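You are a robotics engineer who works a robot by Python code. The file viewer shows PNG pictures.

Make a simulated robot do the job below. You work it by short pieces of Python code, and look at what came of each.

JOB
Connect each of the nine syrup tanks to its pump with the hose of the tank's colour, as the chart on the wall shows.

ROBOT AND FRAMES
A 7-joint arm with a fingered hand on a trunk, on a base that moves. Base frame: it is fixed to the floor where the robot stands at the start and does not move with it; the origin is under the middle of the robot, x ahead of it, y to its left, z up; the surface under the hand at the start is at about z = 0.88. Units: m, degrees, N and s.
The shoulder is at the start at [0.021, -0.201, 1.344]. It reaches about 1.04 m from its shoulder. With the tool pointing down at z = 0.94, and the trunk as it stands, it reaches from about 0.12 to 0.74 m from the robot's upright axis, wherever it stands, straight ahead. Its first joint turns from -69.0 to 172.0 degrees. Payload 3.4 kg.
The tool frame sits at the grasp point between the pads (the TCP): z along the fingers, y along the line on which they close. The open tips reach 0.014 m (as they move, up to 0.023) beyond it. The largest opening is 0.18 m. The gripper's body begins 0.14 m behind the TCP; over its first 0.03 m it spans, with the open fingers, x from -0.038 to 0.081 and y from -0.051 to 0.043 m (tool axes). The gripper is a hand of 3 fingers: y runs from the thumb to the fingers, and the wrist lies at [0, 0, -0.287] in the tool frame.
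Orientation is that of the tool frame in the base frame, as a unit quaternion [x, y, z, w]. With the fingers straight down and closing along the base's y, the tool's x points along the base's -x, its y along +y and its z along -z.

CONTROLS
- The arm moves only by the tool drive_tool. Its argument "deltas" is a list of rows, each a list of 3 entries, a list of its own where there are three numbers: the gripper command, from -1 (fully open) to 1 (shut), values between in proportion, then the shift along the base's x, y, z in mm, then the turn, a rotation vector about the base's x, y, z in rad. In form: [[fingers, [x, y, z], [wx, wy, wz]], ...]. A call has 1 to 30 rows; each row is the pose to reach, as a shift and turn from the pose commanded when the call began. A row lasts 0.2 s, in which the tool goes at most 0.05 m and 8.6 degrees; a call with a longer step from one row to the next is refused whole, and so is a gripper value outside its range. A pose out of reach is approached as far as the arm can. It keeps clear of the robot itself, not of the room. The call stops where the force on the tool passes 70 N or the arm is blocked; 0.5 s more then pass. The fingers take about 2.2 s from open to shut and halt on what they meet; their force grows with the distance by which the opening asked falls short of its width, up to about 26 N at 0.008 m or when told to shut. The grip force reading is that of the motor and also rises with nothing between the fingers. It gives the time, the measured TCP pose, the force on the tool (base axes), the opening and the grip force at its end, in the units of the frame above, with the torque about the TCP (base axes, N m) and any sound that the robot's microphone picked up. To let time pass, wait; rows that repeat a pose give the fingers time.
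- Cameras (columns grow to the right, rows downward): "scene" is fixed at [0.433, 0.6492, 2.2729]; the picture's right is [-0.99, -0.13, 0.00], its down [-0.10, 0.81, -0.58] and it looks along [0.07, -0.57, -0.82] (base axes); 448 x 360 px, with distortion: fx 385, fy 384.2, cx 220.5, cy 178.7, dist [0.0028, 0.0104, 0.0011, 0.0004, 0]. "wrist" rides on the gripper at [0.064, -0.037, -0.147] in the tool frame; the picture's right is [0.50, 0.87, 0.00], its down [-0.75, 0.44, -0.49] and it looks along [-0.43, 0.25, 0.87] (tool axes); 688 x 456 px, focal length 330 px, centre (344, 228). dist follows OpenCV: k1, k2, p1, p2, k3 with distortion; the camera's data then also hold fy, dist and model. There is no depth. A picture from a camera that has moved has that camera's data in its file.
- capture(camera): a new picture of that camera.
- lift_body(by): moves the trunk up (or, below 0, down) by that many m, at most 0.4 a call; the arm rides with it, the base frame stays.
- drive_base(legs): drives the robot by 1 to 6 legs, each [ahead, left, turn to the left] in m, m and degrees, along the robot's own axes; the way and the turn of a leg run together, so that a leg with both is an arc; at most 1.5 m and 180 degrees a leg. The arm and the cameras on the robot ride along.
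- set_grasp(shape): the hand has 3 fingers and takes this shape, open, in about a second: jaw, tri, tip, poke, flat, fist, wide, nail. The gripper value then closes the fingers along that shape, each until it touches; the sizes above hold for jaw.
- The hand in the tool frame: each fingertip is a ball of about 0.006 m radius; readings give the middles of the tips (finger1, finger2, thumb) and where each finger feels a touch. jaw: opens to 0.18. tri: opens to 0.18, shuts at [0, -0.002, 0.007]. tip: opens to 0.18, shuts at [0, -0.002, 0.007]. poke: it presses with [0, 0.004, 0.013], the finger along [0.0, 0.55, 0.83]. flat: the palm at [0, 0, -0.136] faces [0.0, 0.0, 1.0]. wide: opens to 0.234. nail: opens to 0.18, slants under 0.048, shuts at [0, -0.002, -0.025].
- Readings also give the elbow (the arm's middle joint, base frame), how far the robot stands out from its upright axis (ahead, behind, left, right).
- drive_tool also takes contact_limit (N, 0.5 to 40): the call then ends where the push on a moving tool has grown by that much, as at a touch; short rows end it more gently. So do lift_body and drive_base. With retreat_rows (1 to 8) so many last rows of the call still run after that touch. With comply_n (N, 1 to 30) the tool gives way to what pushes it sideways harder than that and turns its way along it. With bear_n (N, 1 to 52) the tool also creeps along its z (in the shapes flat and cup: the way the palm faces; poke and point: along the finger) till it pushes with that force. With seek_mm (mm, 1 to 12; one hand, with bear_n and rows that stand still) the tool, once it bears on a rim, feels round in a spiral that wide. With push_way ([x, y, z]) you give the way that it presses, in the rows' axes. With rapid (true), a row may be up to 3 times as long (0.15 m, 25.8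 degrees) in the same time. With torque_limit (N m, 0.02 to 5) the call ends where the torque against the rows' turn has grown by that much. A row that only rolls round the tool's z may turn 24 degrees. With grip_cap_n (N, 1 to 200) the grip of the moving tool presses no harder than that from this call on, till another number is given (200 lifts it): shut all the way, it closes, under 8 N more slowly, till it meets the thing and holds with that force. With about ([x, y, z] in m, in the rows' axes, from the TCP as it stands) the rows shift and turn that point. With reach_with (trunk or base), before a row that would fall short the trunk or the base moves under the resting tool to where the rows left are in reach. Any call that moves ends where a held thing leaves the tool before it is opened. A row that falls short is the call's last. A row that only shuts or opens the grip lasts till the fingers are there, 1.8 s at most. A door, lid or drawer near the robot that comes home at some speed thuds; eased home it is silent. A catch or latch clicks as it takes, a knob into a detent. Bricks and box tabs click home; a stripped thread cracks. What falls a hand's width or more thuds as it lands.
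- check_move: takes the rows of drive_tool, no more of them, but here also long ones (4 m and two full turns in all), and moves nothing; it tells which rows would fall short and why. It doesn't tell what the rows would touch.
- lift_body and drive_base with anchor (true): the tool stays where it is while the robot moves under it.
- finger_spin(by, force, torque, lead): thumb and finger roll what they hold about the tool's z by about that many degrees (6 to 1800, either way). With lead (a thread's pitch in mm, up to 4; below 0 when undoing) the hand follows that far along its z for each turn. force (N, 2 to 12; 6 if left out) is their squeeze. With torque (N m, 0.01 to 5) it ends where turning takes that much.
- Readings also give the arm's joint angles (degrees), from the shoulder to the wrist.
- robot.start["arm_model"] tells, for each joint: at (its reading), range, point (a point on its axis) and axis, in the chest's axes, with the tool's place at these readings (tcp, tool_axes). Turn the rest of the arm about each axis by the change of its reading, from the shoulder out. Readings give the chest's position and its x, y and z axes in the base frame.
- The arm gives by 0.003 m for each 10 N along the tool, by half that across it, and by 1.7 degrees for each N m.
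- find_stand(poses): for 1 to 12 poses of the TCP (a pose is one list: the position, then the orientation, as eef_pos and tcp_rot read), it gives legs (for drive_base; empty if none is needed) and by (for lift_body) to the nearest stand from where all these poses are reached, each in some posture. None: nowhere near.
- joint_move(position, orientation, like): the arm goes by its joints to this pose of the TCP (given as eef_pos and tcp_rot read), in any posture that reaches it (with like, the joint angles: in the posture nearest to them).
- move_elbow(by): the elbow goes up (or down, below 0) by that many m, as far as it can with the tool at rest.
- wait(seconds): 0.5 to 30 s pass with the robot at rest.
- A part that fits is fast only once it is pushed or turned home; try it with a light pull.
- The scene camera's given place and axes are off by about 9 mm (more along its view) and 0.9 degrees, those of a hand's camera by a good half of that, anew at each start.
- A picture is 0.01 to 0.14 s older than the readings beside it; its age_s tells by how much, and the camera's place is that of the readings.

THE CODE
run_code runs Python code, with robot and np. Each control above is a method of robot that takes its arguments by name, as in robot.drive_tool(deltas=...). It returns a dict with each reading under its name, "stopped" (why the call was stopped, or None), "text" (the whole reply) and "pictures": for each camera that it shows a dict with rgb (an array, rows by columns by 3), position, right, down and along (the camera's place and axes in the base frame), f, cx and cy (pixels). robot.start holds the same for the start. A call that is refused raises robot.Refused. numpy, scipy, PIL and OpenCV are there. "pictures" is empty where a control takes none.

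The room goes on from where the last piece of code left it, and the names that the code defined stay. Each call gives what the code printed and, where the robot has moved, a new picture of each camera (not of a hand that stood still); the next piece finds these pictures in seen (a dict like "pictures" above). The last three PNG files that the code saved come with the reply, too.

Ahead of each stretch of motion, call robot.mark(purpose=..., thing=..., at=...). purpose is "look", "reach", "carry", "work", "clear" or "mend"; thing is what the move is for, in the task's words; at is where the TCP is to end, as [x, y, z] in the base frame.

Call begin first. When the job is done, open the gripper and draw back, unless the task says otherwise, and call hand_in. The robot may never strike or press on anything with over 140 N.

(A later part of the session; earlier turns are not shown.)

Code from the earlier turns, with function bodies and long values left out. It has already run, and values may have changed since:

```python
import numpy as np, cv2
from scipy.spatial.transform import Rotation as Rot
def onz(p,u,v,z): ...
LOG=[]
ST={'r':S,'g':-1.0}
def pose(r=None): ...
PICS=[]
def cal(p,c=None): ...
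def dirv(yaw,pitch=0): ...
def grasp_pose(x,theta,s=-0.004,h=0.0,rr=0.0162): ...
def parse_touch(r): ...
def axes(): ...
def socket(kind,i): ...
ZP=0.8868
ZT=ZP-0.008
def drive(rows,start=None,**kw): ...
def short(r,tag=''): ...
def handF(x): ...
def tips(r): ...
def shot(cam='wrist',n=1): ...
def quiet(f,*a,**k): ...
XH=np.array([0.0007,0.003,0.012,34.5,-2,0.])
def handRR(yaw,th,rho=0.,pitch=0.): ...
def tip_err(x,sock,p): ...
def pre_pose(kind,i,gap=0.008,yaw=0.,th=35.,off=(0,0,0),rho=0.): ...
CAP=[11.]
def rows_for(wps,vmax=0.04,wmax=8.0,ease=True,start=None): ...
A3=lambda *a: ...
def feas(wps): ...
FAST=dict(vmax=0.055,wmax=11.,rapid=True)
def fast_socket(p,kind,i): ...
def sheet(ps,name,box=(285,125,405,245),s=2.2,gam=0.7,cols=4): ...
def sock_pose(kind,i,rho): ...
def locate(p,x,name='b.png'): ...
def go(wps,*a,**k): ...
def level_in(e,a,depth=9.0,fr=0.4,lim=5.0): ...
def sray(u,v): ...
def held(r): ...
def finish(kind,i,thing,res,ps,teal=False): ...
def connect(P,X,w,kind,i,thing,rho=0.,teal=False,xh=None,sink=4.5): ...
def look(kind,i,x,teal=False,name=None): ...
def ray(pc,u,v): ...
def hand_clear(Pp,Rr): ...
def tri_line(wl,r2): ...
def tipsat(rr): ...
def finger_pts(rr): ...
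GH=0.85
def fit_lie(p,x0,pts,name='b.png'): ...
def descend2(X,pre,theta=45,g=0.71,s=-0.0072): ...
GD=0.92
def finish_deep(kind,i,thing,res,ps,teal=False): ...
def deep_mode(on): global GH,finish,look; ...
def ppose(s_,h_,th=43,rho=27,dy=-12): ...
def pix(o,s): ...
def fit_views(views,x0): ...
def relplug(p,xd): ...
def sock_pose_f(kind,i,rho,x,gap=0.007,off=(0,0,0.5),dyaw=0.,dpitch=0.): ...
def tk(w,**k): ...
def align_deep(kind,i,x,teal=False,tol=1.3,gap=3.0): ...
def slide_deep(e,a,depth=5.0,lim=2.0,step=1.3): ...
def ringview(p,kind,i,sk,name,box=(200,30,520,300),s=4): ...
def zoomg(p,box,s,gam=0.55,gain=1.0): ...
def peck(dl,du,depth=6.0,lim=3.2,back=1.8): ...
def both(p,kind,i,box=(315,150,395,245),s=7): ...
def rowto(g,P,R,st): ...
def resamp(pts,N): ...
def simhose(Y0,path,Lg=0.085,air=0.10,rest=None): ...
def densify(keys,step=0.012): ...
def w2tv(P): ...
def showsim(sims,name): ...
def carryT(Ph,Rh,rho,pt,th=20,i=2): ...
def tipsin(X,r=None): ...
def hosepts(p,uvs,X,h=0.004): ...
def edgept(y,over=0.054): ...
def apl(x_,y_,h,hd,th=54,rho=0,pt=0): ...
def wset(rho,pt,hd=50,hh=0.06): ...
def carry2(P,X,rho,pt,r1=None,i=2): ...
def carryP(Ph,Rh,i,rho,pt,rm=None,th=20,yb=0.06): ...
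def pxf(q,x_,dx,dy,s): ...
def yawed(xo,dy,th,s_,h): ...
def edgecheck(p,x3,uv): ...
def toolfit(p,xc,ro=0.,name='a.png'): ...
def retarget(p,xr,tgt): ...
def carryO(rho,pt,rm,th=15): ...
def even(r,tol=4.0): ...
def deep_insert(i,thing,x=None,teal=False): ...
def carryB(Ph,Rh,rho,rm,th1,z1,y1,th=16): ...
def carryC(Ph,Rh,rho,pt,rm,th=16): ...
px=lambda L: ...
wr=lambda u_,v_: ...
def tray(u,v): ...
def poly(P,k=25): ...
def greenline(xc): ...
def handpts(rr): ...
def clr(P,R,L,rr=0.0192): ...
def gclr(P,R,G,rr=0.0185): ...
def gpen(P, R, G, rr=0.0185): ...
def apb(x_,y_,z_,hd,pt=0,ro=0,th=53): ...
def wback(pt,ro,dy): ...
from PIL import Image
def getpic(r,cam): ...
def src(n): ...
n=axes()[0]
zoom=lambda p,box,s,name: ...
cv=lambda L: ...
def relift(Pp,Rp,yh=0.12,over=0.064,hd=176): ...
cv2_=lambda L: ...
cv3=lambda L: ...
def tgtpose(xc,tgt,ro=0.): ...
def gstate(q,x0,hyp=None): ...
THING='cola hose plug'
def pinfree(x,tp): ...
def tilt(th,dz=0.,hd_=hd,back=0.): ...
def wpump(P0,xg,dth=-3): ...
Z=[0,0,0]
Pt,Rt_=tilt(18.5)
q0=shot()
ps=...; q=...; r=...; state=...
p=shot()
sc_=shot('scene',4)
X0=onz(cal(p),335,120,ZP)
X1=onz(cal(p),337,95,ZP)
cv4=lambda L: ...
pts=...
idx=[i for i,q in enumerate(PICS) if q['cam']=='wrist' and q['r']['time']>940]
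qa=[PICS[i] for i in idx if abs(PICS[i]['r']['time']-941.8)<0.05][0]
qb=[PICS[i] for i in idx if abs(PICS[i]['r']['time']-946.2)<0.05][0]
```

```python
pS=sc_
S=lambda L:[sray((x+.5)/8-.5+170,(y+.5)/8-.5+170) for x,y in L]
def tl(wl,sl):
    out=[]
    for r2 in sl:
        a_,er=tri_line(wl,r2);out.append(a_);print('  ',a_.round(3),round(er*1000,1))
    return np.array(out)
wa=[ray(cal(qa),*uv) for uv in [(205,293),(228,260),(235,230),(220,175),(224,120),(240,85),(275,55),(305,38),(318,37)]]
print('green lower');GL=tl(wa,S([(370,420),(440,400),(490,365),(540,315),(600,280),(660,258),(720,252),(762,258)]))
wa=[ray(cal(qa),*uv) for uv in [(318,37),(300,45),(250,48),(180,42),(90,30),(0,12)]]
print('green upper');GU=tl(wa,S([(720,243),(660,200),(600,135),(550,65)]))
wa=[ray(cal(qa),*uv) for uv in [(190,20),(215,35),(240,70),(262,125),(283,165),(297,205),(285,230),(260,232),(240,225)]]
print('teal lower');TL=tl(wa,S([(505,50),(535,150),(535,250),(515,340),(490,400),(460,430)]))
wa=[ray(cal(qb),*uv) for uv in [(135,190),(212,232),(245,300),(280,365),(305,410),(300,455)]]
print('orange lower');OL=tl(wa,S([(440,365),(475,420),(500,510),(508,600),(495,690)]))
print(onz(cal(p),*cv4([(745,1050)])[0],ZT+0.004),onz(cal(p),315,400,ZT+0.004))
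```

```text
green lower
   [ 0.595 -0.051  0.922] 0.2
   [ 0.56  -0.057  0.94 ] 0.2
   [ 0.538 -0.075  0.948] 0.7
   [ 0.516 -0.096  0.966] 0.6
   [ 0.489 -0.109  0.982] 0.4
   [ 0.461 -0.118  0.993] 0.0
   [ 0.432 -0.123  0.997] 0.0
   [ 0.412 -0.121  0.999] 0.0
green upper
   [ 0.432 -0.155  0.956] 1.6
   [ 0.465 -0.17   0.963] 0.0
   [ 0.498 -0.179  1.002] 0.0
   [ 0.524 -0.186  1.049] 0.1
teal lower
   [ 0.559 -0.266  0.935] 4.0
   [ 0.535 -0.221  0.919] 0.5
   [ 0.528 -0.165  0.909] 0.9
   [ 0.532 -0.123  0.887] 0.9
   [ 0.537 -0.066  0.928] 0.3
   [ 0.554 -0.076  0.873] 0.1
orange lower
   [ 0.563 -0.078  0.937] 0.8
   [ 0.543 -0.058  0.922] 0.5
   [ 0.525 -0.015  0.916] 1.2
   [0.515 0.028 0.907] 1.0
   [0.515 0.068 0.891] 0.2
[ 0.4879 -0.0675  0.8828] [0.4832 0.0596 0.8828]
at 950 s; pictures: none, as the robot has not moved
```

```python
byt_={}
for q in PICS:
    if q['cam']=='wrist' and 'xraw' in q: byt_[round(q['r']['time'],1)]=q
for r in LOG:
    if 575<r['time']<795:
        t=round(r['time'],1);tp=np.array(r['fingertips'])*1000;q=byt_.get(t);s=''
        if q is not None:
            x=q['xraw'];hf=((q['tips'][:2]-x[:3])@handF(np.r_[x[:5],0])*1000).mean(0);s='x %s th %.0f ro %.0f s %.1f h %.1f'%((x[:3]*1000).round(0),x[3],x[5],hf[0],hf[2])
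        hd_=[l_[:28] for l_ in r['text'].split('\n') if l_.startswith('heard')]
        print(t,np.round(r['eef_pos'],2),'G%.0f'%r['grip_force'],'F%.0f'%np.linalg.norm(r['ft_force']),'D%.0f'%((tp[0,1]+tp[1,1])/2-tp[2,1]),s,hd_ or '',('LEFT' if 'left the tool' in (r['stopped'] or '') else 'stop' if r['stopped'] else ''))
```

```text
578.5 [ 0.58 -0.16  0.95] G9 F1 D9   
581.9 [ 0.31 -0.32  0.98] G9 F0 D8   
586.4 [0.27 0.17 0.9 ] G9 F1 D8   
589.4 [0.27 0.17 0.91] G0 F1 D76   
592.7 [0.23 0.18 0.92] G0 F0 D32   
594.3 [0.21 0.17 0.88] G0 F1 D29   
595.4 [0.21 0.17 0.88] G11 F1 D16   
597.2 [0.18 0.18 0.88] G11 F1 D17   
598.8 [0.18 0.18 0.88] G0 F1 D23   
601.3 [0.2  0.17 0.87] G0 F1 D31   
603.1 [0.2  0.17 0.87] G15 F2 D17 x [3. 1. 8.] th 27 ro 24 s -4.5 h -3.4  
612.2 [ 0.62 -0.2   1.12] G16 F1 D20 x [2. 1. 8.] th 14 ro 26 s -4.4 h -5.7  
614.4 [ 0.62 -0.2   1.13] G16 F1 D21 x [3. 1. 7.] th 13 ro -17 s -3.8 h -6.7  
616.6 [ 0.63 -0.2   1.13] G16 F2 D20 x [2. 1. 8.] th 12 ro -15 s -3.9 h -6.2  stop
618.6 [ 0.63 -0.2   1.12] G16 F2 D20 x [3. 0. 7.] th 15 ro -17 s -4.6 h -5.9  stop
620.3 [ 0.63 -0.2   1.12] G16 F3 D20 x [ 3. -0.  7.] th 17 ro -18 s -4.8 h -6.2  stop
622.3 [ 0.64 -0.2   1.12] G26 F19 D17  ['heard: snap'] 
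623.5 [ 0.64 -0.21  1.12] G26 F10 D19 x [ 2. -2.  8.] th 22 ro 4 s -5.4 h -5.0  
625.2 [ 0.6  -0.19  1.13] G0 F0 D29   
631.8 [ 0.3  -0.26  0.94] G0 F1 D30   
632.7 [ 0.29 -0.27  0.92] G0 F1 D30   
635.4 [ 0.28 -0.24  0.9 ] G0 F1 D30   
637.0 [ 0.27 -0.25  0.9 ] G0 F2 D29   
638.5 [ 0.27 -0.25  0.9 ] G0 F2 D28   stop
640.0 [ 0.27 -0.25  0.9 ] G11 F4 D18   
644.8 [0.66 0.15 0.95] G7 F1 D11 x [ 1.  3. 11.] th 33 ro -0 s -3.6 h 2.2  
646.8 [0.67 0.15 0.95] G7 F0 D10 x [ 1.  4. 12.] th 37 ro 9 s -2.7 h 3.5  
648.2 [0.67 0.15 0.95] G0 F1 D20   LEFT
651.0 [0.61 0.18 0.94] G0 F1 D29   
652.4 [0.61 0.21 0.9 ] G0 F1 D28   
653.9 [0.61 0.21 0.9 ] G0 F2 D27   stop
655.0 [0.61 0.21 0.9 ] G11 F7 D17   
657.2 [0.67 0.15 0.95] G11 F0 D15 x [ 1.  3. 13.] th 34 ro -1 s -7.4 h 1.7  
659.9 [0.68 0.15 0.95] G11 F2 D12 x [ 1.  3. 13.] th 32 ro -2 s -7.1 h 2.2  stop
662.1 [0.69 0.15 0.95] G26 F12 D11  ['heard: snap'] 
663.1 [0.68 0.15 0.95] G26 F10 D10 x [ 0.  3. 17.] th 39 ro -5 s -9.7 h 6.4  
665.4 [0.65 0.14 0.97] G0 F1 D28   
666.9 [0.54 0.15 0.97] G0 F2 D29   
672.4 [ 0.25 -0.3   0.94] G0 F0 D29   
673.9 [ 0.23 -0.32  0.9 ] G0 F1 D29   
675.3 [ 0.23 -0.32  0.9 ] G0 F2 D28   stop
676.8 [ 0.23 -0.31  0.9 ] G11 F1 D14   
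678.8 [ 0.12 -0.29  0.88] G11 F1 D15   
680.5 [ 0.12 -0.29  0.88] G0 F1 D30   
681.9 [ 0.14 -0.29  0.87] G0 F1 D30   
683.6 [ 0.14 -0.29  0.87] G16 F1 D17 x [-0.  1.  6.] th 26 ro 15 s -2.1 h -3.9  
693.0 [ 0.58 -0.47  1.12] G11 F1 D20 x [-0. -1.  6.] th 15 ro 23 s -2.9 h -7.2  
695.4 [ 0.59 -0.48  1.13] G13 F1 D22 x [-1.  0. 18.] th 16 ro 32 s -15.0 h -0.7  stop
697.6 [ 0.59 -0.48  1.13] G12 F2 D19 x [ 8. -3.  4.] th 10 ro -24 s -2.8 h -7.8  
699.7 [ 0.6  -0.48  1.13] G14 F1 D13   LEFT
703.4 [ 0.47 -0.47  1.12] G0 F1 D30   
707.0 [ 0.48 -0.43  1.09] G0 F0 D30   
708.5 [ 0.49 -0.44  1.07] G0 F1 D30 x [-1.  4. 11.] th 44 ro 8 s -7.3 h -1.2  
711.7 [ 0.5  -0.44  1.06] G16 F0 D14 x [-0.  2.  7.] th 21 ro 4 s -2.1 h -1.6  
720.2 [ 0.58 -0.47  1.12] G17 F2 D14 x [0. 2. 7.] th 19 ro -3 s -1.6 h -3.6  
721.8 [ 0.59 -0.47  1.12] G17 F1 D13 x [-1.  2.  8.] th 19 ro 2 s -3.1 h -1.9  
727.8 [ 0.59 -0.47  1.12] G16 F1 D14 x [-0.  2.  7.] th 20 ro -1 s -2.7 h -3.0  stop
729.1 [ 0.59 -0.47  1.12] G16 F1 D14 x [-0.  2.  8.] th 20 ro -2 s -2.9 h -2.8  stop
729.9 [ 0.59 -0.47  1.12] G16 F1 D14   
731.4 [ 0.59 -0.47  1.12] G16 F2 D14 x [-1.  2.  9.] th 18 ro 2 s -3.7 h -1.9  stop
732.5 [ 0.59 -0.47  1.12] G16 F1 D14   
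734.7 [ 0.59 -0.47  1.13] G16 F1 D14 x [-1.  2.  9.] th 18 ro 3 s -3.6 h -2.1  stop
736.5 [ 0.6  -0.47  1.12] G16 F1 D14 x [-0.  2.  8.] th 20 ro 3 s -3.3 h -2.4  stop
738.7 [ 0.61 -0.47  1.13] G26 F19 D7 x [ 4. 11. 11.] th 14 ro 22 s -7.5 h 9.1  
741.1 [ 0.59 -0.47  1.12] G0 F3 D16 x [ 3. -0.  4.] th 32 ro 18 s -5.3 h -4.6  
741.6 [ 0.59 -0.47  1.12] G0 F4 D15 x [ 3. -1.  4.] th 35 ro 18 s -5.4 h -4.8  
743.0 [ 0.59 -0.48  1.12] G0 F1 D40 x [-0.  0.  8.] th 29 ro 23 s -7.6 h -10.6  
745.4 [ 0.6  -0.47  1.12] G16 F3 D17 x [1. 0. 7.] th 28 ro 19 s -2.7 h -4.6  
746.4 [ 0.6  -0.47  1.12] G16 F2 D18 x [0. 1. 7.] th 28 ro 19 s -3.3 h -4.7  
748.3 [ 0.61 -0.47  1.13] G26 F20 D15  ['heard: snap'] 
749.3 [ 0.61 -0.47  1.12] G26 F7 D14 x [-0.  1.  7.] th 27 ro 16 s -2.8 h -3.7  
751.0 [ 0.57 -0.46  1.14] G0 F1 D27   
757.2 [ 0.3  -0.34  0.96] G0 F1 D35   
758.7 [ 0.31 -0.34  0.91] G0 F1 D35   
760.3 [ 0.31 -0.34  0.9 ] G0 F2 D35   stop
762.9 [ 0.28 -0.35  0.9 ] G0 F5 D30   
764.7 [ 0.26 -0.34  0.9 ] G0 F1 D29   
766.4 [ 0.24 -0.34  0.9 ] G0 F1 D29   
768.1 [ 0.24 -0.34  0.9 ] G0 F2 D28   stop
769.2 [ 0.24 -0.34  0.9 ] G11 F3 D17   
772.2 [ 0.18 -0.25  0.9 ] G11 F1 D16   
775.6 [0.45 0.15 0.9 ] G11 F1 D15   
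777.4 [0.44 0.13 0.96] G0 F1 D30   
779.8 [0.43 0.12 0.94] G0 F2 D31   
781.7 [0.42 0.15 0.9 ] G0 F2 D30   
783.1 [0.42 0.14 0.9 ] G0 F3 D29   stop
784.4 [0.42 0.15 0.9 ] G11 F5 D18   
787.2 [0.65 0.06 0.95] G11 F1 D16 x [ 1.  2. 10.] th 34 ro -0 s -5.8 h -1.0  
789.5 [0.67 0.06 0.95] G11 F1 D17 x [ 2.  3. 10.] th 34 ro 2 s -5.5 h -1.7  stop
791.7 [0.68 0.06 0.95] G26 F14 D13  ['heard: snap'] 
792.9 [0.67 0.06 0.95] G26 F8 D14 x [ 1.  2. 12.] th 36 ro 2 s -7.1 h 1.6
at 950 s; pictures: none, as the robot has not moved
```

```python
X=np.r_[0.4845,-0.147,270.3]
def dens(P_,k=8): return np.vstack([P_[i]+(P_[i+1]-P_[i])*t for i in range(len(P_)-1) for t in np.linspace(0,1,k,endpoint=False)]+[P_[-1]])
HG=dens(np.vstack([GL,GU]));HO=dens(OL);HT=dens(np.array([[0.559,-0.266,0.935],[0.535,-0.221,0.919],[0.528,-0.165,0.909],[0.53,-0.11,0.905],[0.537,-0.066,0.905],[0.552,-0.052,0.91],[0.562,-0.07,0.935],[0.555,-0.10,0.99],[0.555,-0.11,1.05],[0.60,-0.115,1.105],[0.64,-0.118,1.117]]))
def near_h(P_,R_,rr=0.019):
    H=handpts(rr);Q=P_+H[:,:3]@R_.T;out={}
    for nm,G in (('green',HG),('orange',HO),('teal',HT)):
        d=np.linalg.norm(Q[:,None]-G[None],axis=2)-H[:,3:4]-0.003;i=d.min(1).argmin();out[nm]=(round(float(d.min())*1000),['f1','f2','th','body'][min(i//18,3)])
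    return out
for th in (35,40,45,52):
    for dy in (0,8,15):
        P_,R_=grasp_pose(np.r_[X[:2],X[2]+dy],th,s=-0.0072);Qf=finger_pts(0.0185)@R_.T;tc=(tipsat(0.0185)[0]@R_.T)[2]
        print(th,dy,near_h(P_,R_),'tip centre over lowest %.1f'%((tc-Qf[:,2].min())*1000))
for i,(k,s_) in {327:('pump',1),344:('pump',2),357:('pump',3),358:('pump',3)}.items():
    q=PICS[i];sk=fast_socket(q,k,s_);e,a=tip_err(q['x'],sk,q);print(i,e.round(1),a.round(1),'sock',((sk-socket(k,s_))@np.stack([*axes(),[0,0,1]],1)*1000).round(1),(q['x'][:3]*1000).round(1),q['x'][3:].round(1))
    tipw=q['pos']+q['R']@(q['x'][:3]+handF(q['x'])[:,0]*0.027);print('    tip-model',((tipw-socket(k,s_))@np.stack([*axes(),[0,0,1]],1)*1000).round(1))
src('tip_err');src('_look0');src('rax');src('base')
```

```text
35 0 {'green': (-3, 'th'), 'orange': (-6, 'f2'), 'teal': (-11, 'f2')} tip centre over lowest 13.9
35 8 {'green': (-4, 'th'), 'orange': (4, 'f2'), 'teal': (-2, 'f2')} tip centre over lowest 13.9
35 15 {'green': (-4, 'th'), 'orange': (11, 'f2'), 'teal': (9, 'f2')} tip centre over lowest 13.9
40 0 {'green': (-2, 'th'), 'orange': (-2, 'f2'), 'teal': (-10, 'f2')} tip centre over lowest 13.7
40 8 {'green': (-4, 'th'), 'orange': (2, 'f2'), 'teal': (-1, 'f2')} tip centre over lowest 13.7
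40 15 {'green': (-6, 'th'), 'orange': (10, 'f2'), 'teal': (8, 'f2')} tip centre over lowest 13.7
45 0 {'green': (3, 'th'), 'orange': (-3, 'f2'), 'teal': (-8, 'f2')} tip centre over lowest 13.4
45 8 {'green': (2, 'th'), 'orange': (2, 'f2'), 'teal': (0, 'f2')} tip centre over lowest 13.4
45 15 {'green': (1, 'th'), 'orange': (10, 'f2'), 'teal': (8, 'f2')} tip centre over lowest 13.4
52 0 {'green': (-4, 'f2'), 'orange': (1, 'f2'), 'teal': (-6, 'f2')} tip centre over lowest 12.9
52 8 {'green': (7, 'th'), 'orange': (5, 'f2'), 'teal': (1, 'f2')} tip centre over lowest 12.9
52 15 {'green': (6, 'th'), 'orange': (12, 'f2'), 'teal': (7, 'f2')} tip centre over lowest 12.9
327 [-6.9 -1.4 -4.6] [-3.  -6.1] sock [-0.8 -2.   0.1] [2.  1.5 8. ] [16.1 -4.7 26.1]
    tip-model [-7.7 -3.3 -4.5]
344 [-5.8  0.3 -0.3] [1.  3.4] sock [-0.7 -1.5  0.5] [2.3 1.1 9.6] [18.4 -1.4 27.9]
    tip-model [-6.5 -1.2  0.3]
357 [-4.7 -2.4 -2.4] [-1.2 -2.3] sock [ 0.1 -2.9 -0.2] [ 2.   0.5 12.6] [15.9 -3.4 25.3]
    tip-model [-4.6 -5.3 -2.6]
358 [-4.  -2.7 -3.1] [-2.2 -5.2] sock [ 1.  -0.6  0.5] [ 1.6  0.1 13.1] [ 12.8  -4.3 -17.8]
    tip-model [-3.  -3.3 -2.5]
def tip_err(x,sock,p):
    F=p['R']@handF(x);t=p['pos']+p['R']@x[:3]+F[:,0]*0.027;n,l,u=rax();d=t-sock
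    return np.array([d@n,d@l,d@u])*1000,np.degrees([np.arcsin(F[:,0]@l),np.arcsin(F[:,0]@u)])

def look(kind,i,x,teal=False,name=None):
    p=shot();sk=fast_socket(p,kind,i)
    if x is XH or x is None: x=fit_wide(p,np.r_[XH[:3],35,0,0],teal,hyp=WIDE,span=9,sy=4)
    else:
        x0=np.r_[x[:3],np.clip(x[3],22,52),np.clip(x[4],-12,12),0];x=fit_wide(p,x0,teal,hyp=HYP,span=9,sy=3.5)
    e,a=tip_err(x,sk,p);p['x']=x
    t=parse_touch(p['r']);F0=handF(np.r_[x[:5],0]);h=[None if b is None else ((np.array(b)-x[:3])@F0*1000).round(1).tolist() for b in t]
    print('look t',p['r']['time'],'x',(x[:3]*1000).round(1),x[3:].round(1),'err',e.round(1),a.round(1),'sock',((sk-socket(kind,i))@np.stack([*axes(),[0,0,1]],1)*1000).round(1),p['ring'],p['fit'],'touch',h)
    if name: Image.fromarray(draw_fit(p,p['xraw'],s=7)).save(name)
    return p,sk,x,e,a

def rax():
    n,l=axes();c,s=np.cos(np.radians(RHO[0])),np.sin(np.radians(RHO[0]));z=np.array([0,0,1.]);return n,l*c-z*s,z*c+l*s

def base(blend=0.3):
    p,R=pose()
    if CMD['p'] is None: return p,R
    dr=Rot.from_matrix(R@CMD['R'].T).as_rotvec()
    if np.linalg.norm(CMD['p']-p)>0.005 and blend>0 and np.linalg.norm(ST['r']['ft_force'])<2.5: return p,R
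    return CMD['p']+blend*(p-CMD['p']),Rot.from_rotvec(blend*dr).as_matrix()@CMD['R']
at 950 s; pictures: none, as the robot has not moved
```

```python
allS={(k,i):socket(k,i) for k in ('pump','tank') for i in range(1,10)}
for j,q in enumerate(PICS):
    if q['cam']=='wrist' and 'x' in q and q['r']['time']>430 and q['x'] is not None and len(q['x'])==6:
        x=q['x'];tipw=q['pos']+q['R']@(x[:3]+handF(x)[:,0]*0.027);key=min(allS,key=lambda k:np.linalg.norm(allS[k]-tipw))
        if np.linalg.norm(allS[key]-tipw)>0.03 or q['r']['grip_force']<6: continue
        try: sk=quiet(fast_socket,q,*key)
        except Exception as ex: continue
        e,a=tip_err(x,sk,q);ro=np.degrees(np.arcsin(q['R'][2,0]))
        print(j,q['r']['time'],key,'roll %.0f'%ro,'x',(x[:3]*1000).round(1),x[3].round(),'e',e.round(1),a.round(0),'F',np.round(q['r']['ft_force'],0),'G%.0f'%q['r']['grip_force'],'S' if q['r']['stopped'] else '')
```

```text
166 441.0 ('pump', 6) roll -52 x [ 1.3 -1.8  3.2] 31.0 e [ 6.3 -2.6  0.8] [3. 0.] F [ 2. -0. -0.] G26 
168 443.1 ('pump', 6) roll -52 x [2.  1.9 2. ] 32.0 e [ 7.9 -2.3  0.8] [ 2. -0.] F [-6. -2.  0.] G26 S
169 445.2 ('pump', 6) roll -52 x [1.  3.1 9. ] 33.0 e [ 8.4 -1.4  0.5] [2. 2.] F [ 2. -1.  1.] G26 
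179 484.2 ('tank', 4) roll -20 x [ 0.7  2.1 13.5] 34.0 e [-8.   1.5  2.5] [ 3. -0.] F [-0. -0.  0.] G11 
180 486.8 ('tank', 4) roll -20 x [ 0.9  1.5 13.4] 33.0 e [ 5.6 -0.4  1.1] [ 3. -1.] F [1. 0. 0.] G11 S
181 490.0 ('tank', 4) roll -20 x [ 1.7  2.4 14.7] 35.0 e [13.8  0.1 -1.1] [-0.  1.] F [ 6. -4.  5.] G26 
186 504.6 ('pump', 4) roll -54 x [-1.   1.9 12.5] 37.0 e [-4.7  1.1  6.8] [2. 5.] F [ 0. -0. -1.] G11 
187 506.0 ('pump', 4) roll -54 x [-0.5  1.7 12.3] 37.0 e [-4.9 -2.9 -0.3] [-1.  2.] F [0. 0. 0.] G11 
188 507.5 ('pump', 4) roll -54 x [ 0.7  3.7 12. ] 33.0 e [ 0.   1.2 -2.1] [ 1. -1.] F [-0.  0.  0.] G11 S
189 508.3 ('pump', 4) roll -54 x [ 1.   3.3 11.6] 34.0 e [-3.8 -0.3 -3.1] [ 1. -1.] F [-0.  0. -1.] G11 
190 510.9 ('pump', 4) roll -54 x [ 0.6  3.8 12.5] 33.0 e [ 4.3 -0.9  0.3] [ 1. -2.] F [ 1. -0. -1.] G10 S
191 514.3 ('pump', 4) roll -54 x [ 0.6  2.2 13.2] 39.0 e [15.3 -1.2  0.9] [-4.  2.] F [ 4. -6.  2.] G26 
195 530.8 ('pump', 5) roll 48 x [ 1.3  7.7 10.5] 32.0 e [-11.   -1.5  -0.2] [-6.  1.] F [1. 0. 0.] G11 
238 612.2 ('pump', 5) roll 48 x [2.  1.3 8.9] 14.0 e [-9.2 -5.9 -2.8] [-18.  -8.] F [-0. -1. -1.] G16 
239 614.4 ('pump', 5) roll 48 x [1.9 1.2 9.3] 13.0 e [-4.1  0.1  0.6] [-12.  -5.] F [-0.  1. -0.] G16 
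240 616.6 ('pump', 5) roll 48 x [1.7 1.2 9.5] 12.0 e [ 2.9 -0.2  0.1] [-12.  -8.] F [-1.  0. -2.] G16 S
241 618.6 ('pump', 5) roll 48 x [2.2 0.3 8.4] 15.0 e [ 3.9 -0.1  0.6] [-7. -3.] F [-1.  1. -1.] G16 S
242 620.3 ('pump', 5) roll 48 x [2.  0.  8.8] 17.0 e [ 7.6 -0.1  0.2] [-3. -0.] F [-0.  3.  1.] G16 S
243 623.5 ('pump', 5) roll 48 x [ 1.9 -1.3  9.2] 22.0 e [14.7  0.6  0.3] [2. 3.] F [7. 6. 4.] G26 
248 644.8 ('tank', 1) roll -20 x [ 0.6  3.6 11.4] 33.0 e [-10.4   4.2   0.1] [ 5. -1.] F [-0. -1.  0.] G7 
249 646.8 ('tank', 1) roll -20 x [ 0.5  4.3 12.1] 37.0 e [-1.4  1.   2.3] [4. 4.] F [-0.  0. -0.] G7 
255 657.2 ('tank', 1) roll -15 x [ 1.   2.9 12.4] 34.0 e [-6.5 -0.6  2.7] [ 3. -1.] F [-0.  0. -0.] G11 
256 659.9 ('tank', 1) roll -15 x [ 1.   2.9 12.9] 32.0 e [ 8.2  0.9 -1.3] [ 2. -3.] F [ 1.  0. -2.] G11 S
257 663.1 ('tank', 1) roll -15 x [ 1.1  2.5 14.4] 39.0 e [14.7 -0.3  0.3] [-0.  4.] F [ 9. -0.  5.] G26 
267 693.0 ('pump', 8) roll 15 x [-0.9 -0.3  7.4] 15.0 e [-7.4  1.9 -0.7] [ 3. -2.] F [ 0.  0. -0.] G11 
268 695.4 ('pump', 8) roll 15 x [ 0.2 -0.8 14.6] 16.0 e [ 7.4 -6.1  3.7] [-10.   1.] F [-1.  1. -1.] G13 S
269 697.6 ('pump', 8) roll 15 x [ 6.4 -2.6  7.8] 10.0 e [  1.4 -17.9   8.6] [-16.  -2.] F [-2.  1. -1.] G12 
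280 720.2 ('pump', 8) roll 25 x [-0.6  2.1  8.1] 19.0 e [-7.6 -0.1  0.6] [0. 2.] F [-1. -0. -1.] G17 
281 721.8 ('pump', 8) roll 25 x [-1.4  2.3  9. ] 19.0 e [-2.5 -0.3 -0. ] [-2.  2.] F [ 0.  0. -1.] G17 
282 721.8 ('pump', 8) roll 25 x [-1.3  2.6  9. ] 19.0 e [-2.6 -0.6 -0.2] [-2.  3.] F [ 0.  0. -1.] G17 
283 727.8 ('pump', 8) roll 25 x [-0.7  2.5  9. ] 20.0 e [-1.2 -0.   0.6] [-1.  4.] F [-1. -0. -0.] G16 S
284 729.1 ('pump', 8) roll 25 x [-0.4  2.3  8.1] 20.0 e [-1.8 -0.3  0.8] [-1.  4.] F [-1. -0. -0.] G16 S
286 731.4 ('pump', 8) roll 25 x [-0.8  2.1  9.1] 19.0 e [ 0.1 -1.3  1.7] [-2.  3.] F [-2.  0.  0.] G16 S
287 731.4 ('pump', 8) roll 25 x [-0.9  2.3  9. ] 18.0 e [ 0.1 -1.4  0.9] [-2.  2.] F [-2.  0.  0.] G16 S
288 734.7 ('pump', 8) roll 25 x [-0.7  2.2  8.8] 18.0 e [3.8 0.9 2.7] [-2.  2.] F [-1.  0.  0.] G16 S
289 736.5 ('pump', 8) roll 25 x [-0.6  2.   8.9] 20.0 e [6.  0.5 3. ] [-1.  4.] F [0. 0. 1.] G16 S
294 745.4 ('pump', 8) roll 25 x [-0.1  0.6  8.4] 28.0 e [6.2 1.1 1.7] [2. 7.] F [ 2. -2.  0.] G16 
295 746.4 ('pump', 8) roll 25 x [-0.4  1.2  8.4] 28.0 e [6.4 1.2 1.5] [1. 6.] F [-1. -1. -1.] G16 
296 749.3 ('pump', 8) roll 25 x [-0.7  1.6  7.6] 27.0 e [12.8  1.5  2.2] [2. 4.] F [ 6. -2.  3.] G26 
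314 787.2 ('tank', 2) roll -15 x [ 1.   2.3 11.1] 34.0 e [-7.6  0.3  2.1] [ 2. -1.] F [-1. -1.  0.] G11 
315 789.5 ('tank', 2) roll -15 x [ 1.5  3.4 11.2] 34.0 e [ 5.1 -0.3  0.3] [ 0. -1.] F [-1.  0. -0.] G11 S
316 792.9 ('tank', 2) roll -15 x [ 1.   2.3 12.2] 36.0 e [14.4  0.1 -0.5] [-0.  1.] F [ 6. -1.  5.] G26 
327 821.1 ('pump', 1) roll -15 x [2.  1.5 8. ] 16.0 e [-6.9 -1.4 -4.6] [-3. -6.] F [-0. -0. -1.] G16 
328 822.7 ('pump', 1) roll -15 x [2.3 1.3 7.8] 15.0 e [-2.9 -0.8  0.1] [-3. -4.] F [0. 1. 0.] G16 
329 822.7 ('pump', 1) roll -15 x [2.2 0.8 7.8] 12.0 e [-3.  -0.4 -0.6] [-3. -7.] F [0. 1. 0.] G16 
330 828.2 ('pump', 1) roll -15 x [2.7 0.3 6.5] 11.0 e [-6.5 -0.3  1.2] [-2. -3.] F [-0. -1.  0.] G16 
331 830.0 ('pump', 1) roll -15 x [2.3 0.3 7.7] 11.0 e [-1.1  0.   1.4] [-2. -4.] F [ 1. -0.  0.] G16 
332 831.7 ('pump', 1) roll -15 x [2.2 0.3 7.9] 10.0 e [5.5 0.5 0.3] [-2. -4.] F [-2.  0. -1.] G16 
333 833.1 ('pump', 1) roll -15 x [1.9 0.3 8.4] 12.0 e [8.9 0.5 0. ] [-0. -1.] F [-3.  1.  2.] G16 
334 835.8 ('pump', 1) roll -15 x [2.4 0.8 7.6] 15.0 e [15.8  0.2  0.5] [-1.  2.] F [1. 2. 4.] G26 
335 836.5 ('pump', 1) roll -15 x [1.9 0.7 9.3] 15.0 e [16.7  1.   0.4] [1. 3.] F [9. 1. 2.] G26 
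344 861.5 ('pump', 2) roll -15 x [2.3 1.1 9.6] 18.0 e [-5.8  0.3 -0.3] [1. 3.] F [-0.  1.  0.] G16 
345 863.2 ('pump', 2) roll -15 x [2.5 0.9 9.1] 16.0 e [-3.4 -1.6 -0.1] [1. 1.] F [-1.  1. -0.] G16 
346 865.5 ('pump', 2) roll -15 x [2.3 0.8 9.4] 13.0 e [ 5.5  0.2 -0.1] [ 1. -2.] F [-2.  0. -1.] G16 
347 868.5 ('pump', 2) roll -15 x [ 2.4  1.1 10.3] 17.0 e [17.1  0.8  0.2] [-1.  2.] F [6. 1. 0.] G26 
357 895.7 ('pump', 3) roll -0 x [ 2.   0.5 12.6] 16.0 e [-4.7 -2.4 -2.4] [-1. -2.] F [-0.  0.  0.] G16 
358 895.7 ('pump', 3) roll -0 x [ 1.6  0.1 13.1] 13.0 e [-4.  -2.7 -3.1] [-2. -5.] F [-0.  0.  0.] G16 
359 901.3 ('pump', 3) roll 0 x [ 0.  -3.1  5.7] 12.0 e [-9.5 -1.4  5.3] [-10.  -3.] F [-0.  1.  0.] G12
at 950 s; pictures: none, as the robot has not moved
```

```python
l=axes()[1]
def prints(k,f):
    print(k,f)
s2,s4=socket('pump',2),socket('pump',4)
OU=dens(np.array([s2-n*0.03,s2-n*0.07+[0,0,-0.005],[0.58,0.09,1.07],[0.545,0.10,1.0],[0.54,0.10,0.92]]))
def near2(P_,R_,rr=0.014):
    H=handpts(rr);Q=P_+H[:,:3]@R_.T;out={}
    for nm,G in (('green',HG),('orangeU',OU),('orange',HO),('teal',HT)):
        d=np.linalg.norm(Q[:,None]-G[None],axis=2)-H[:,3:4]-0.003;i=d.min(1).argmin();out[nm]=(round(float(d.min())*1000),['f1','f2','th','body'][min(i//18,3)])
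    return out
Xg=np.r_[X[:2],X[2]+4];Pk,Rk=grasp_pose(Xg,45,s=-0.0072)
w_in=[(A3(0.445,-0.035,0.935),handRR(290,34,0),0.71),(A3(0.476,-0.075,0.925),handRR(277,45,0),0.71),(Pk-dirv(Xg[2])*0.016+[0,0,0.022],Rk,0.71)]
Qi=tk(w_in+[(Pk,Rk,0.71)])
def wP3(Pk,hd,rho):
    P1,R1=sock_pose('pump',3,rho);d=dirv(hd)
    return [(Pk-d*0.012+[0,0,0.014],handRR(hd+2,42,0),GH),(Pk-d*0.06+[-0.008,0,0.04],handRR(hd+13,40,rho*0.1),GH),(A3(0.47,-0.05,1.02),handRR(304,38,rho*0.4),GH),(A3(0.515,-0.035,1.118),handRR(326,36,rho*0.7),GH),(A3(P1[0]-0.07,P1[1]+0.004,P1[2]+0.012),handRR(345,35,rho*0.95),GH),(P1-n*0.016+[0,0,0.001],R1,GH),(P1,R1,GH)]
for rho in (-45,-30,-15,0,15,30,45,54):
    P1,R1=sock_pose('pump',3,rho);Pe=P1+n*0.025
    print('rho',rho,'dial/face',hand_clear(Pe,R1),near2(Pe,R1));w=wP3(Pk,Xg[2],rho);tk(w,start=(Pk,Rk),q=Qi[-1],vmax=0.055,wmax=11)
```

```text
err 0.000 n 9 dq [2. 4. 5. 4. 3. 3. 2.] margin 3 q6 -112..-98 elbow z min 1.27 end [ 0.3  -0.21  1.29] [  96.    5. -126.   86.   86.  -98.  -15.]
rho -45 dial/face [14, 12, 3, 74, 78] {'green': (102, 'body'), 'orangeU': (68, 'f2'), 'orange': (154, 'f1'), 'teal': (29, 'f1')}
err 0.000 n 11 dq [ 5.  8.  3. 11. 13. 17.  5.] margin 14 q6 -101..-42 elbow z min 1.29 end [ 0.22 -0.41  1.37] [ 112.   38. -131.  112.    8.  -42.  -18.]
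rho -30 dial/face [18, 5, 3, 72, 71] {'green': (130, 'f1'), 'orangeU': (59, 'f2'), 'orange': (168, 'f1'), 'teal': (30, 'f1')}
err 0.000 n 11 dq [ 6.  7.  2. 11. 11. 14.  6.] margin 14 q6 -101..-49 elbow z min 1.29 end [ 0.23 -0.38  1.4 ] [ 115.   33. -130.  112.   25.  -49.  -37.]
rho -15 dial/face [15, 5, 0, 72, 65] {'green': (139, 'f1'), 'orangeU': (50, 'f2'), 'orange': (181, 'f1'), 'teal': (37, 'f1')}
err 0.000 n 11 dq [ 6.  6.  2.  9.  9. 12.  7.] margin 13 q6 -102..-57 elbow z min 1.29 end [ 0.25 -0.34  1.42] [ 117.   26. -129.  111.   37.  -57.  -53.]
rho 0 dial/face [14, 5, 0, 78, 63] {'green': (150, 'f1'), 'orangeU': (39, 'f2'), 'orange': (191, 'f1'), 'teal': (46, 'f1')}
err 0.000 n 11 dq [ 6.  4.  3.  8.  8. 10.  9.] margin 13 q6 -102..-66 elbow z min 1.29 end [ 0.26 -0.3   1.43] [ 118.   19. -128.  108.   46.  -66.  -66.]
rho 15 dial/face [15, 5, 1, 82, 62] {'green': (164, 'f1'), 'orangeU': (29, 'f2'), 'orange': (200, 'f1'), 'teal': (54, 'f1')}
err 0.000 n 11 dq [ 5.  3.  3.  7.  7.  9. 10.] margin 11 q6 -104..-73 elbow z min 1.29 end [ 0.27 -0.25  1.44] [ 118.   12. -129.  103.   53.  -73.  -77.]
rho 30 dial/face [18, 5, 3, 81, 60] {'green': (178, 'f1'), 'orangeU': (25, 'f2'), 'orange': (195, 'f2'), 'teal': (62, 'f1')}
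err 0.000 n 11 dq [ 5.  4.  4.  5.  7.  9. 12.] margin 9 q6 -106..-80 elbow z min 1.29 end [ 0.27 -0.2   1.43] [ 118.    5. -130.   98.   57.  -80.  -87.]
rho 45 dial/face [14, 13, 3, 83, 60] {'green': (175, 'f2'), 'orangeU': (28, 'f2'), 'orange': (186, 'f2'), 'teal': (69, 'f1')}
err 0.000 n 12 dq [ 4.  4.  4.  4.  7.  8. 11.] margin 6 q6 -109..-86 elbow z min 1.29 end [ 0.27 -0.16  1.42] [ 116.   -2. -134.   93.   60.  -86.  -97.]
rho 54 dial/face [14, 19, 3, 77, 60] {'green': (167, 'f2'), 'orangeU': (29, 'f2'), 'orange': (179, 'f2'), 'teal': (73, 'f1')}
err 0.000 n 12 dq [ 4.  4.  5.  4.  7.  8. 12.] margin 5 q6 -110..-89 elbow z min 1.29 end [ 0.27 -0.13  1.41] [ 115.   -6. -136.   89.   61.  -89. -103.]
at 950 s; pictures: none, as the robot has not moved
```

```python
P1d,R1d=sock_pose_f('pump',3,0,np.r_[0.002,0.001,0.009,18,-2,0],gap=0.007,off=(-0.7,-1.9,1.5))
print('earlier arrival error',((PICS[357]['pos']-P1d)@np.stack([n,l,[0,0,1]],1)*1000).round(1),np.degrees(Rot.from_matrix(PICS[357]['R']@R1d.T).as_rotvec()).round(1))
deep_mode(False);BIAS=np.array([-0.2,1.5]);CAP[0]=11
w_in=[(A3(0.44,-0.04,0.93),handRR(294,31,0),0.68),(A3(0.474,-0.08,0.925),handRR(278,44,0),0.68),(Pk-dirv(Xg[2])*0.014+[0,0,0.024],Rk,0.71)]
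ok_,t_=feas(w_in+[(Pk,Rk,0.71)]);print(t_[:200])
if ok_:
    robot.mark(purpose='mend',thing=THING,at=Pk.tolist())
    r=go(w_in,vmax=0.022,wmax=6.5,tag='in',grip_cap_n=11);tips(r);print(r['joint angles'])
    p=shot();X2=locate(p,X,'a.png')
```

```text
earlier arrival error [-0.4 -3.  -2.3] [0.  0.2 0.1]
every row is in reach
in t 952.7 pos [0.4823, -0.1281, 0.9209] F [0.1, 0.2, -0.1] w 0.0253 grip 0.0 [] 
   tips [[16.2, 9.5, 7.1], [-16.4, 9.2, 6.5], [-0.2, -19.6, 6.8]] D 28.9
[97.4, 4.0, -124.8, 86.4, 87.8, -100.2, -14.3]
plug [  0.4839  -0.1453 268.4855] moved [-0.6  1.7 -1.8] rms 0.48 frac 0.57
at 953 s; pictures: scene, wrist, a.png
```

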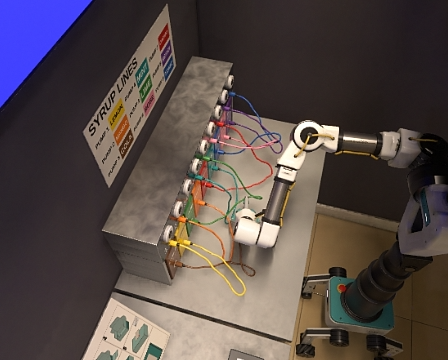

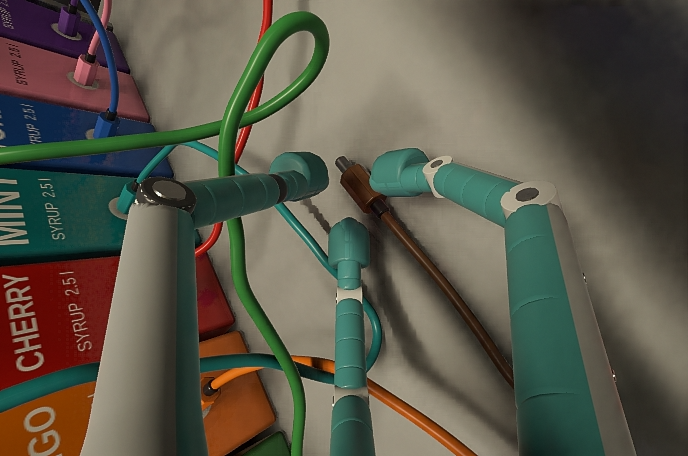

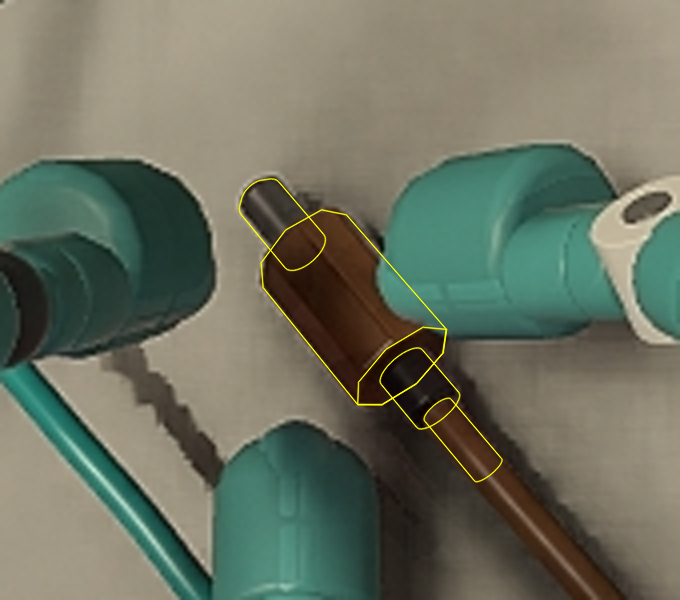

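```python
Xg=np.r_[X2[:2],271.5]
robot.mark(purpose='reach',thing=THING,at=grasp_pose(Xg,45,s=-0.0068)[0].tolist())
P,R,okd=descend2(Xg,[],theta=45,g=0.71,s=-0.0068);print(okd);tips(ST['r'])
p=shot();xr,x0=toolfit(p,np.r_[X2[:2],ZP,X2[2],0])
F0=handF(np.r_[xr[:5],0]);print('fingers rel. plug',((p['tips']-xr[:3])@F0*1000).round(1))
```

```text
over t 953.9 pos [0.4849, -0.1387, 0.9011] F [0.0, 0.4, 0.6] w 0.0256 grip 0.2 [] 
touch t 955.3 pos [0.4837, -0.1392, 0.8997] F [0.5, -1.0, 2.2] w 0.0253 grip 0.0 ['touch: [[0.0159, 0.0123, 0.0146], [-0.0158, 0.012, 0.0154], -]'] STOP: stopped in row 5: the force on the tool changed by as much as was asked; the commanded pose now lies on the ro
   off (mm, along/side/up) [-0.  -0.1  2.2] tip heights [0.0096, 0.0094, 0.03]
True
   tips [[16.6, 9.5, 6.5], [-17.0, 9.4, 6.9], [-0.2, -19.6, 6.8]] D 29.0
predicted [-0.6  4.3 13.7] [44.9 -2.9] fit [ 1.   3.7 10.4] [44.1 -3.2  5.8] (235, 0.37)
fingers rel. plug [[ -5.9 -15.9  -1.5]
 [ -7.5  17.6  -1.7]
 [ 13.5   2.   19.2]]
at 955 s; pictures: scene, wrist, a.png
```

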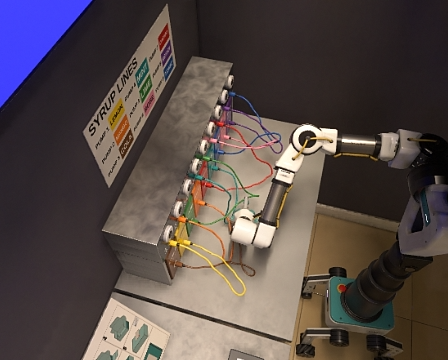

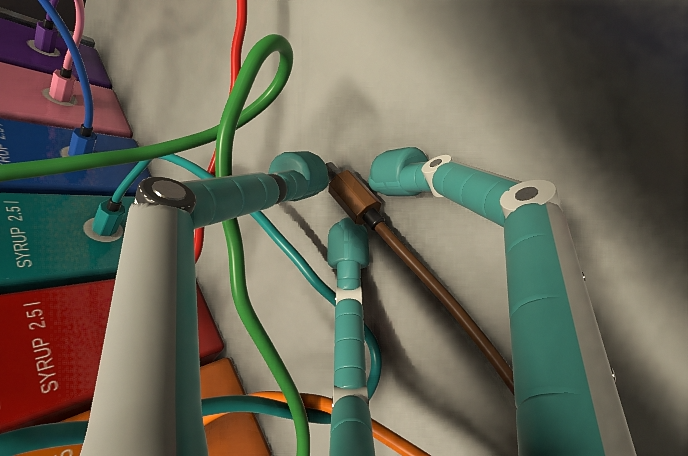

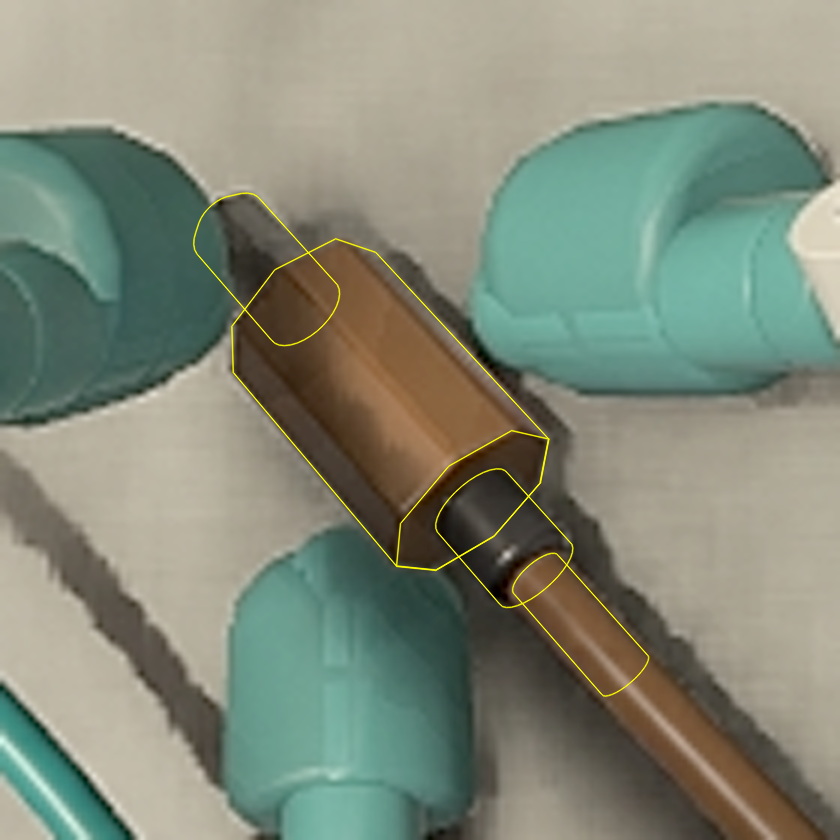

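```python
def wP3b(Pk,hd):
    P1,R1=pre_pose('pump',3,off=(-0.8,-0.9,3.6),rho=0);d=dirv(hd)
    return [(Pk-d*0.008+[0,0,0.014],handRR(hd+2,43,0),GH),(Pk-d*0.058+[-0.014,0,0.04],handRR(hd+13,41,0),GH),(A3(0.462,-0.045,1.02),handRR(304,38,0),GH),(A3(0.51,-0.028,1.118),handRR(327,36,0),GH),(P1-n*0.068+l*0.002+[0,0,0.01],handRR(346,35,0),GH),(P1-n*0.016+[0,0,0.001],R1,GH),(P1,R1,GH)]
w=wP3b(P,Xg[2]);tk(w,vmax=0.055,wmax=11);print(feas(w))
p0,R0_=pose()
for g_,d_,rv in rows_for(w,0.055,11):
    P_=p0+np.array(d_)/1000;R_=Rot.from_rotvec(rv).as_matrix()@R0_;tipw=P_+R_@(XH[:3]+handF(XH)[:,0]*0.027)
    print(P_.round(3),near2(P_,R_),'pin',[round(np.linalg.norm(G-tipw,axis=1).min()*1000) for G in (HG,HT)])
print(look.__name__,finish.__name__,GH,BIAS,CAP)
```

```text
err 0.000 n 11 dq [ 5.  4.  3.  8.  8. 10.  9.] margin 12 q6 -103..-66 elbow z min 1.29 end [ 0.26 -0.3   1.43] [ 118.   19. -128.  108.   46.  -66.  -65.]
(True, 'every row is in reach')
[ 0.482 -0.123  0.917] {'green': (-3, 'th'), 'orangeU': (71, 'body'), 'orange': (10, 'f2'), 'teal': (13, 'f2')} pin [64, 45]
[ 0.468 -0.08   0.938] {'green': (14, 'th'), 'orangeU': (88, 'body'), 'orange': (31, 'f2'), 'teal': (46, 'f2')} pin [57, 58]
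[ 0.464 -0.058  0.978] {'green': (29, 'th'), 'orangeU': (83, 'f2'), 'orange': (63, 'f2'), 'teal': (76, 'f2')} pin [27, 81]
[ 0.462 -0.044  1.024] {'green': (57, 'f1'), 'orangeU': (94, 'f2'), 'orange': (99, 'f2'), 'teal': (86, 'th')} pin [47, 80]
[ 0.476 -0.036  1.071] {'green': (86, 'f1'), 'orangeU': (107, 'f2'), 'orange': (137, 'f2'), 'teal': (85, 'th')} pin [92, 74]
[ 0.503 -0.03   1.111] {'green': (124, 'f1'), 'orangeU': (105, 'f2'), 'orange': (169, 'f1'), 'teal': (91, 'f1')} pin [139, 79]
[ 0.532 -0.021  1.131] {'green': (148, 'f1'), 'orangeU': (96, 'f2'), 'orange': (180, 'f1'), 'teal': (91, 'f1')} pin [170, 86]
[ 0.568 -0.014  1.141] {'green': (161, 'f1'), 'orangeU': (76, 'f2'), 'orange': (188, 'f1'), 'teal': (85, 'f1')} pin [197, 94]
[ 0.616 -0.021  1.134] {'green': (147, 'f1'), 'orangeU': (53, 'f2'), 'orange': (185, 'f1'), 'teal': (61, 'f1')} pin [207, 91]
[ 0.641 -0.025  1.131] {'green': (146, 'f1'), 'orangeU': (44, 'f2'), 'orange': (186, 'f1'), 'teal': (52, 'f1')} pin [216, 94]
look finish 0.85 [-0.2  1.5] [11]
at 955 s; pictures: scene, wrist
```

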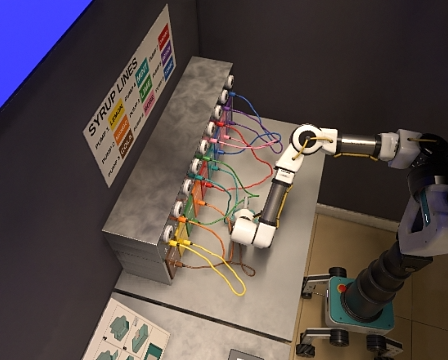

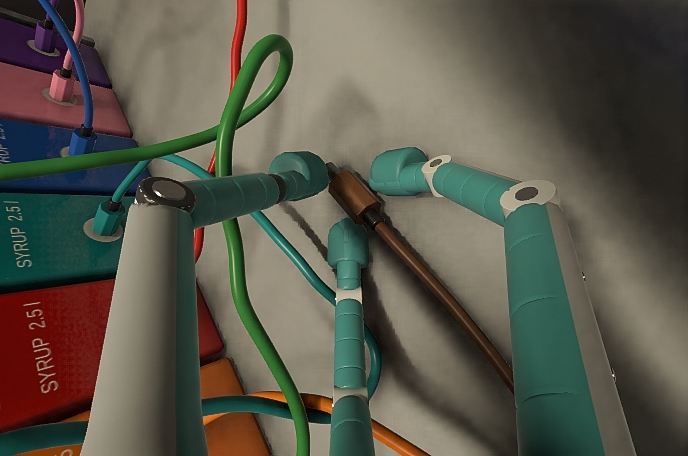

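```python
_F=dict(FAST);FAST=dict(_F,hold=1)
ok,x,ps=connect(P,Xg,w,'pump',3,THING,rho=0.,sink=5)
FAST=_F
print(ok)
```

```text
close t 956.6 pos [0.484, -0.1388, 0.8963] F [-0.1, 1.1, 2.9] w 0.0223 grip 11.1 ['mean force: [0.04, 1.05, 4.06]', 'touch: [[0.0091, 0.0042, 0.0047], [-0.0072, 0.0059, 0.0061], [-0.0014, -0.0115, 0.009]]'] 
   tips [[11.9, 4.3, 4.8], [-12.6, 4.8, 5.7], [0.6, -13.5, 5.4]] D 18.1
go t 959.4 pos [0.6405, -0.0256, 1.1294] F [-0.6, -0.2, -1.4] w 0.0158 grip 10.1 ['touch: [[0.0093, 0.0042, 0.0062], [-0.0087, 0.0041, 0.0068], [0.0007, -0.0035, 0.0082]]'] 
   tips [[11.1, 4.1, 6.2], [-12.6, 4.3, 6.0], [0.0, -6.5, 3.9]] D 10.7
   cmd-meas [0.6 0.9 1.9] [116.8, 19.3, -126.1, 108.0, 46.0, -67.9, -66.2]
look t 959.4 x [ 0.8  4.1 14.6] [42.8 -1.  -1.1] err [-7.8 -0.3  3.2] [-1.2  7.8] sock [ 0.1 -0.7  0.9] (29, 82) (130, 0.41) touch [[-6.1, -8.6, 5.6], [-5.9, 9.4, 5.3], [0.5, 0.1, 9.9]]
slide t 961.1 pos [0.6407, -0.0261, 1.129] F [0.2, -0.1, 0.1] w 0.0127 grip 0.1 [] STOP: stopped in row 2: the held thing left the tool; the commanded pose is now the measured one
   tips [[12.6, 7.5, 8.6], [-10.6, 7.0, 7.0], [0.0, -14.1, 7.8]] D 21.4
   travel depth -7.6
NOT HELD
NOT DONE
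False
at 961 s; pictures: scene, wrist, a.png
```

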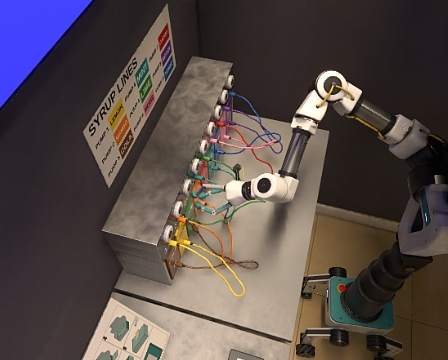

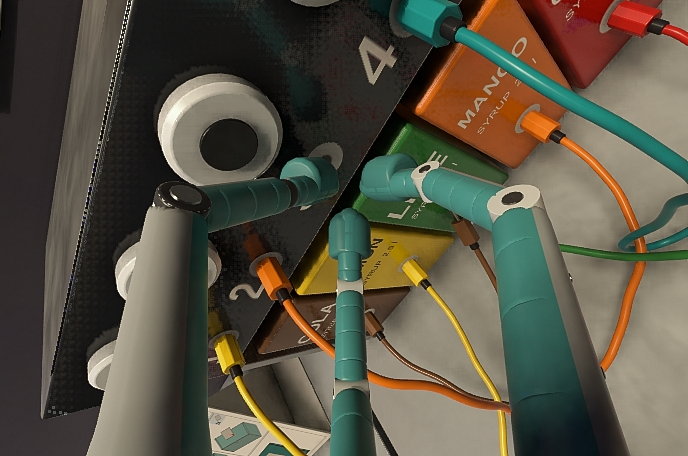

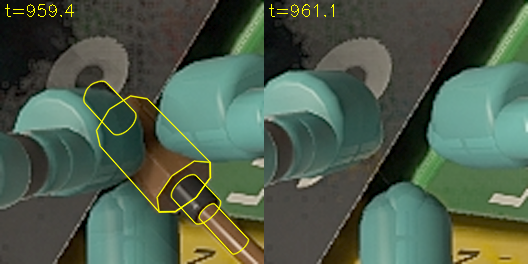

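```python
p=shot();sc_=shot('scene',4)
Image.fromarray(zoomg(sc_,(160,185,300,305),9,0.8)).save('b.png')
Image.fromarray(zoomg(p,(360,130,688,440),4,0.8)).save('a.png')
print(LOG[-1]['text'][:600])
```

```text
time: 961.1
eef_pos: [0.6407, -0.0261, 1.129]
tcp_rot: [-0.583, 0.668, -0.347, 0.305]
ft_force: [0.2, -0.1, 0.1]
moment: [0.01, -0.01, -0.01]
gripper_width: 0.0127
grip_force: 0.1
shape: jaw
fingertips: [[0.0126, 0.0075, 0.0086], [-0.0106, 0.007, 0.007], [0.0, -0.0141, 0.0078]]
joint angles: [116.7, 19.4, -126.1, 108.0, 45.9, -67.9, -66.2]
elbow: [0.2603, -0.3049, 1.4241]
joints allow a turn about the tool's z of: [330.0, -120.0]
trunk travel left (down, up): [-0.387, 0.156]
robot x, y, heading: [-0.1074, -0.0032, 0.3]
stands out: [0.773, 0.275, 0.238, 0.385]
chest position: [-0.0995, -0.004,
at 961 s; pictures: b.png, a.png
```

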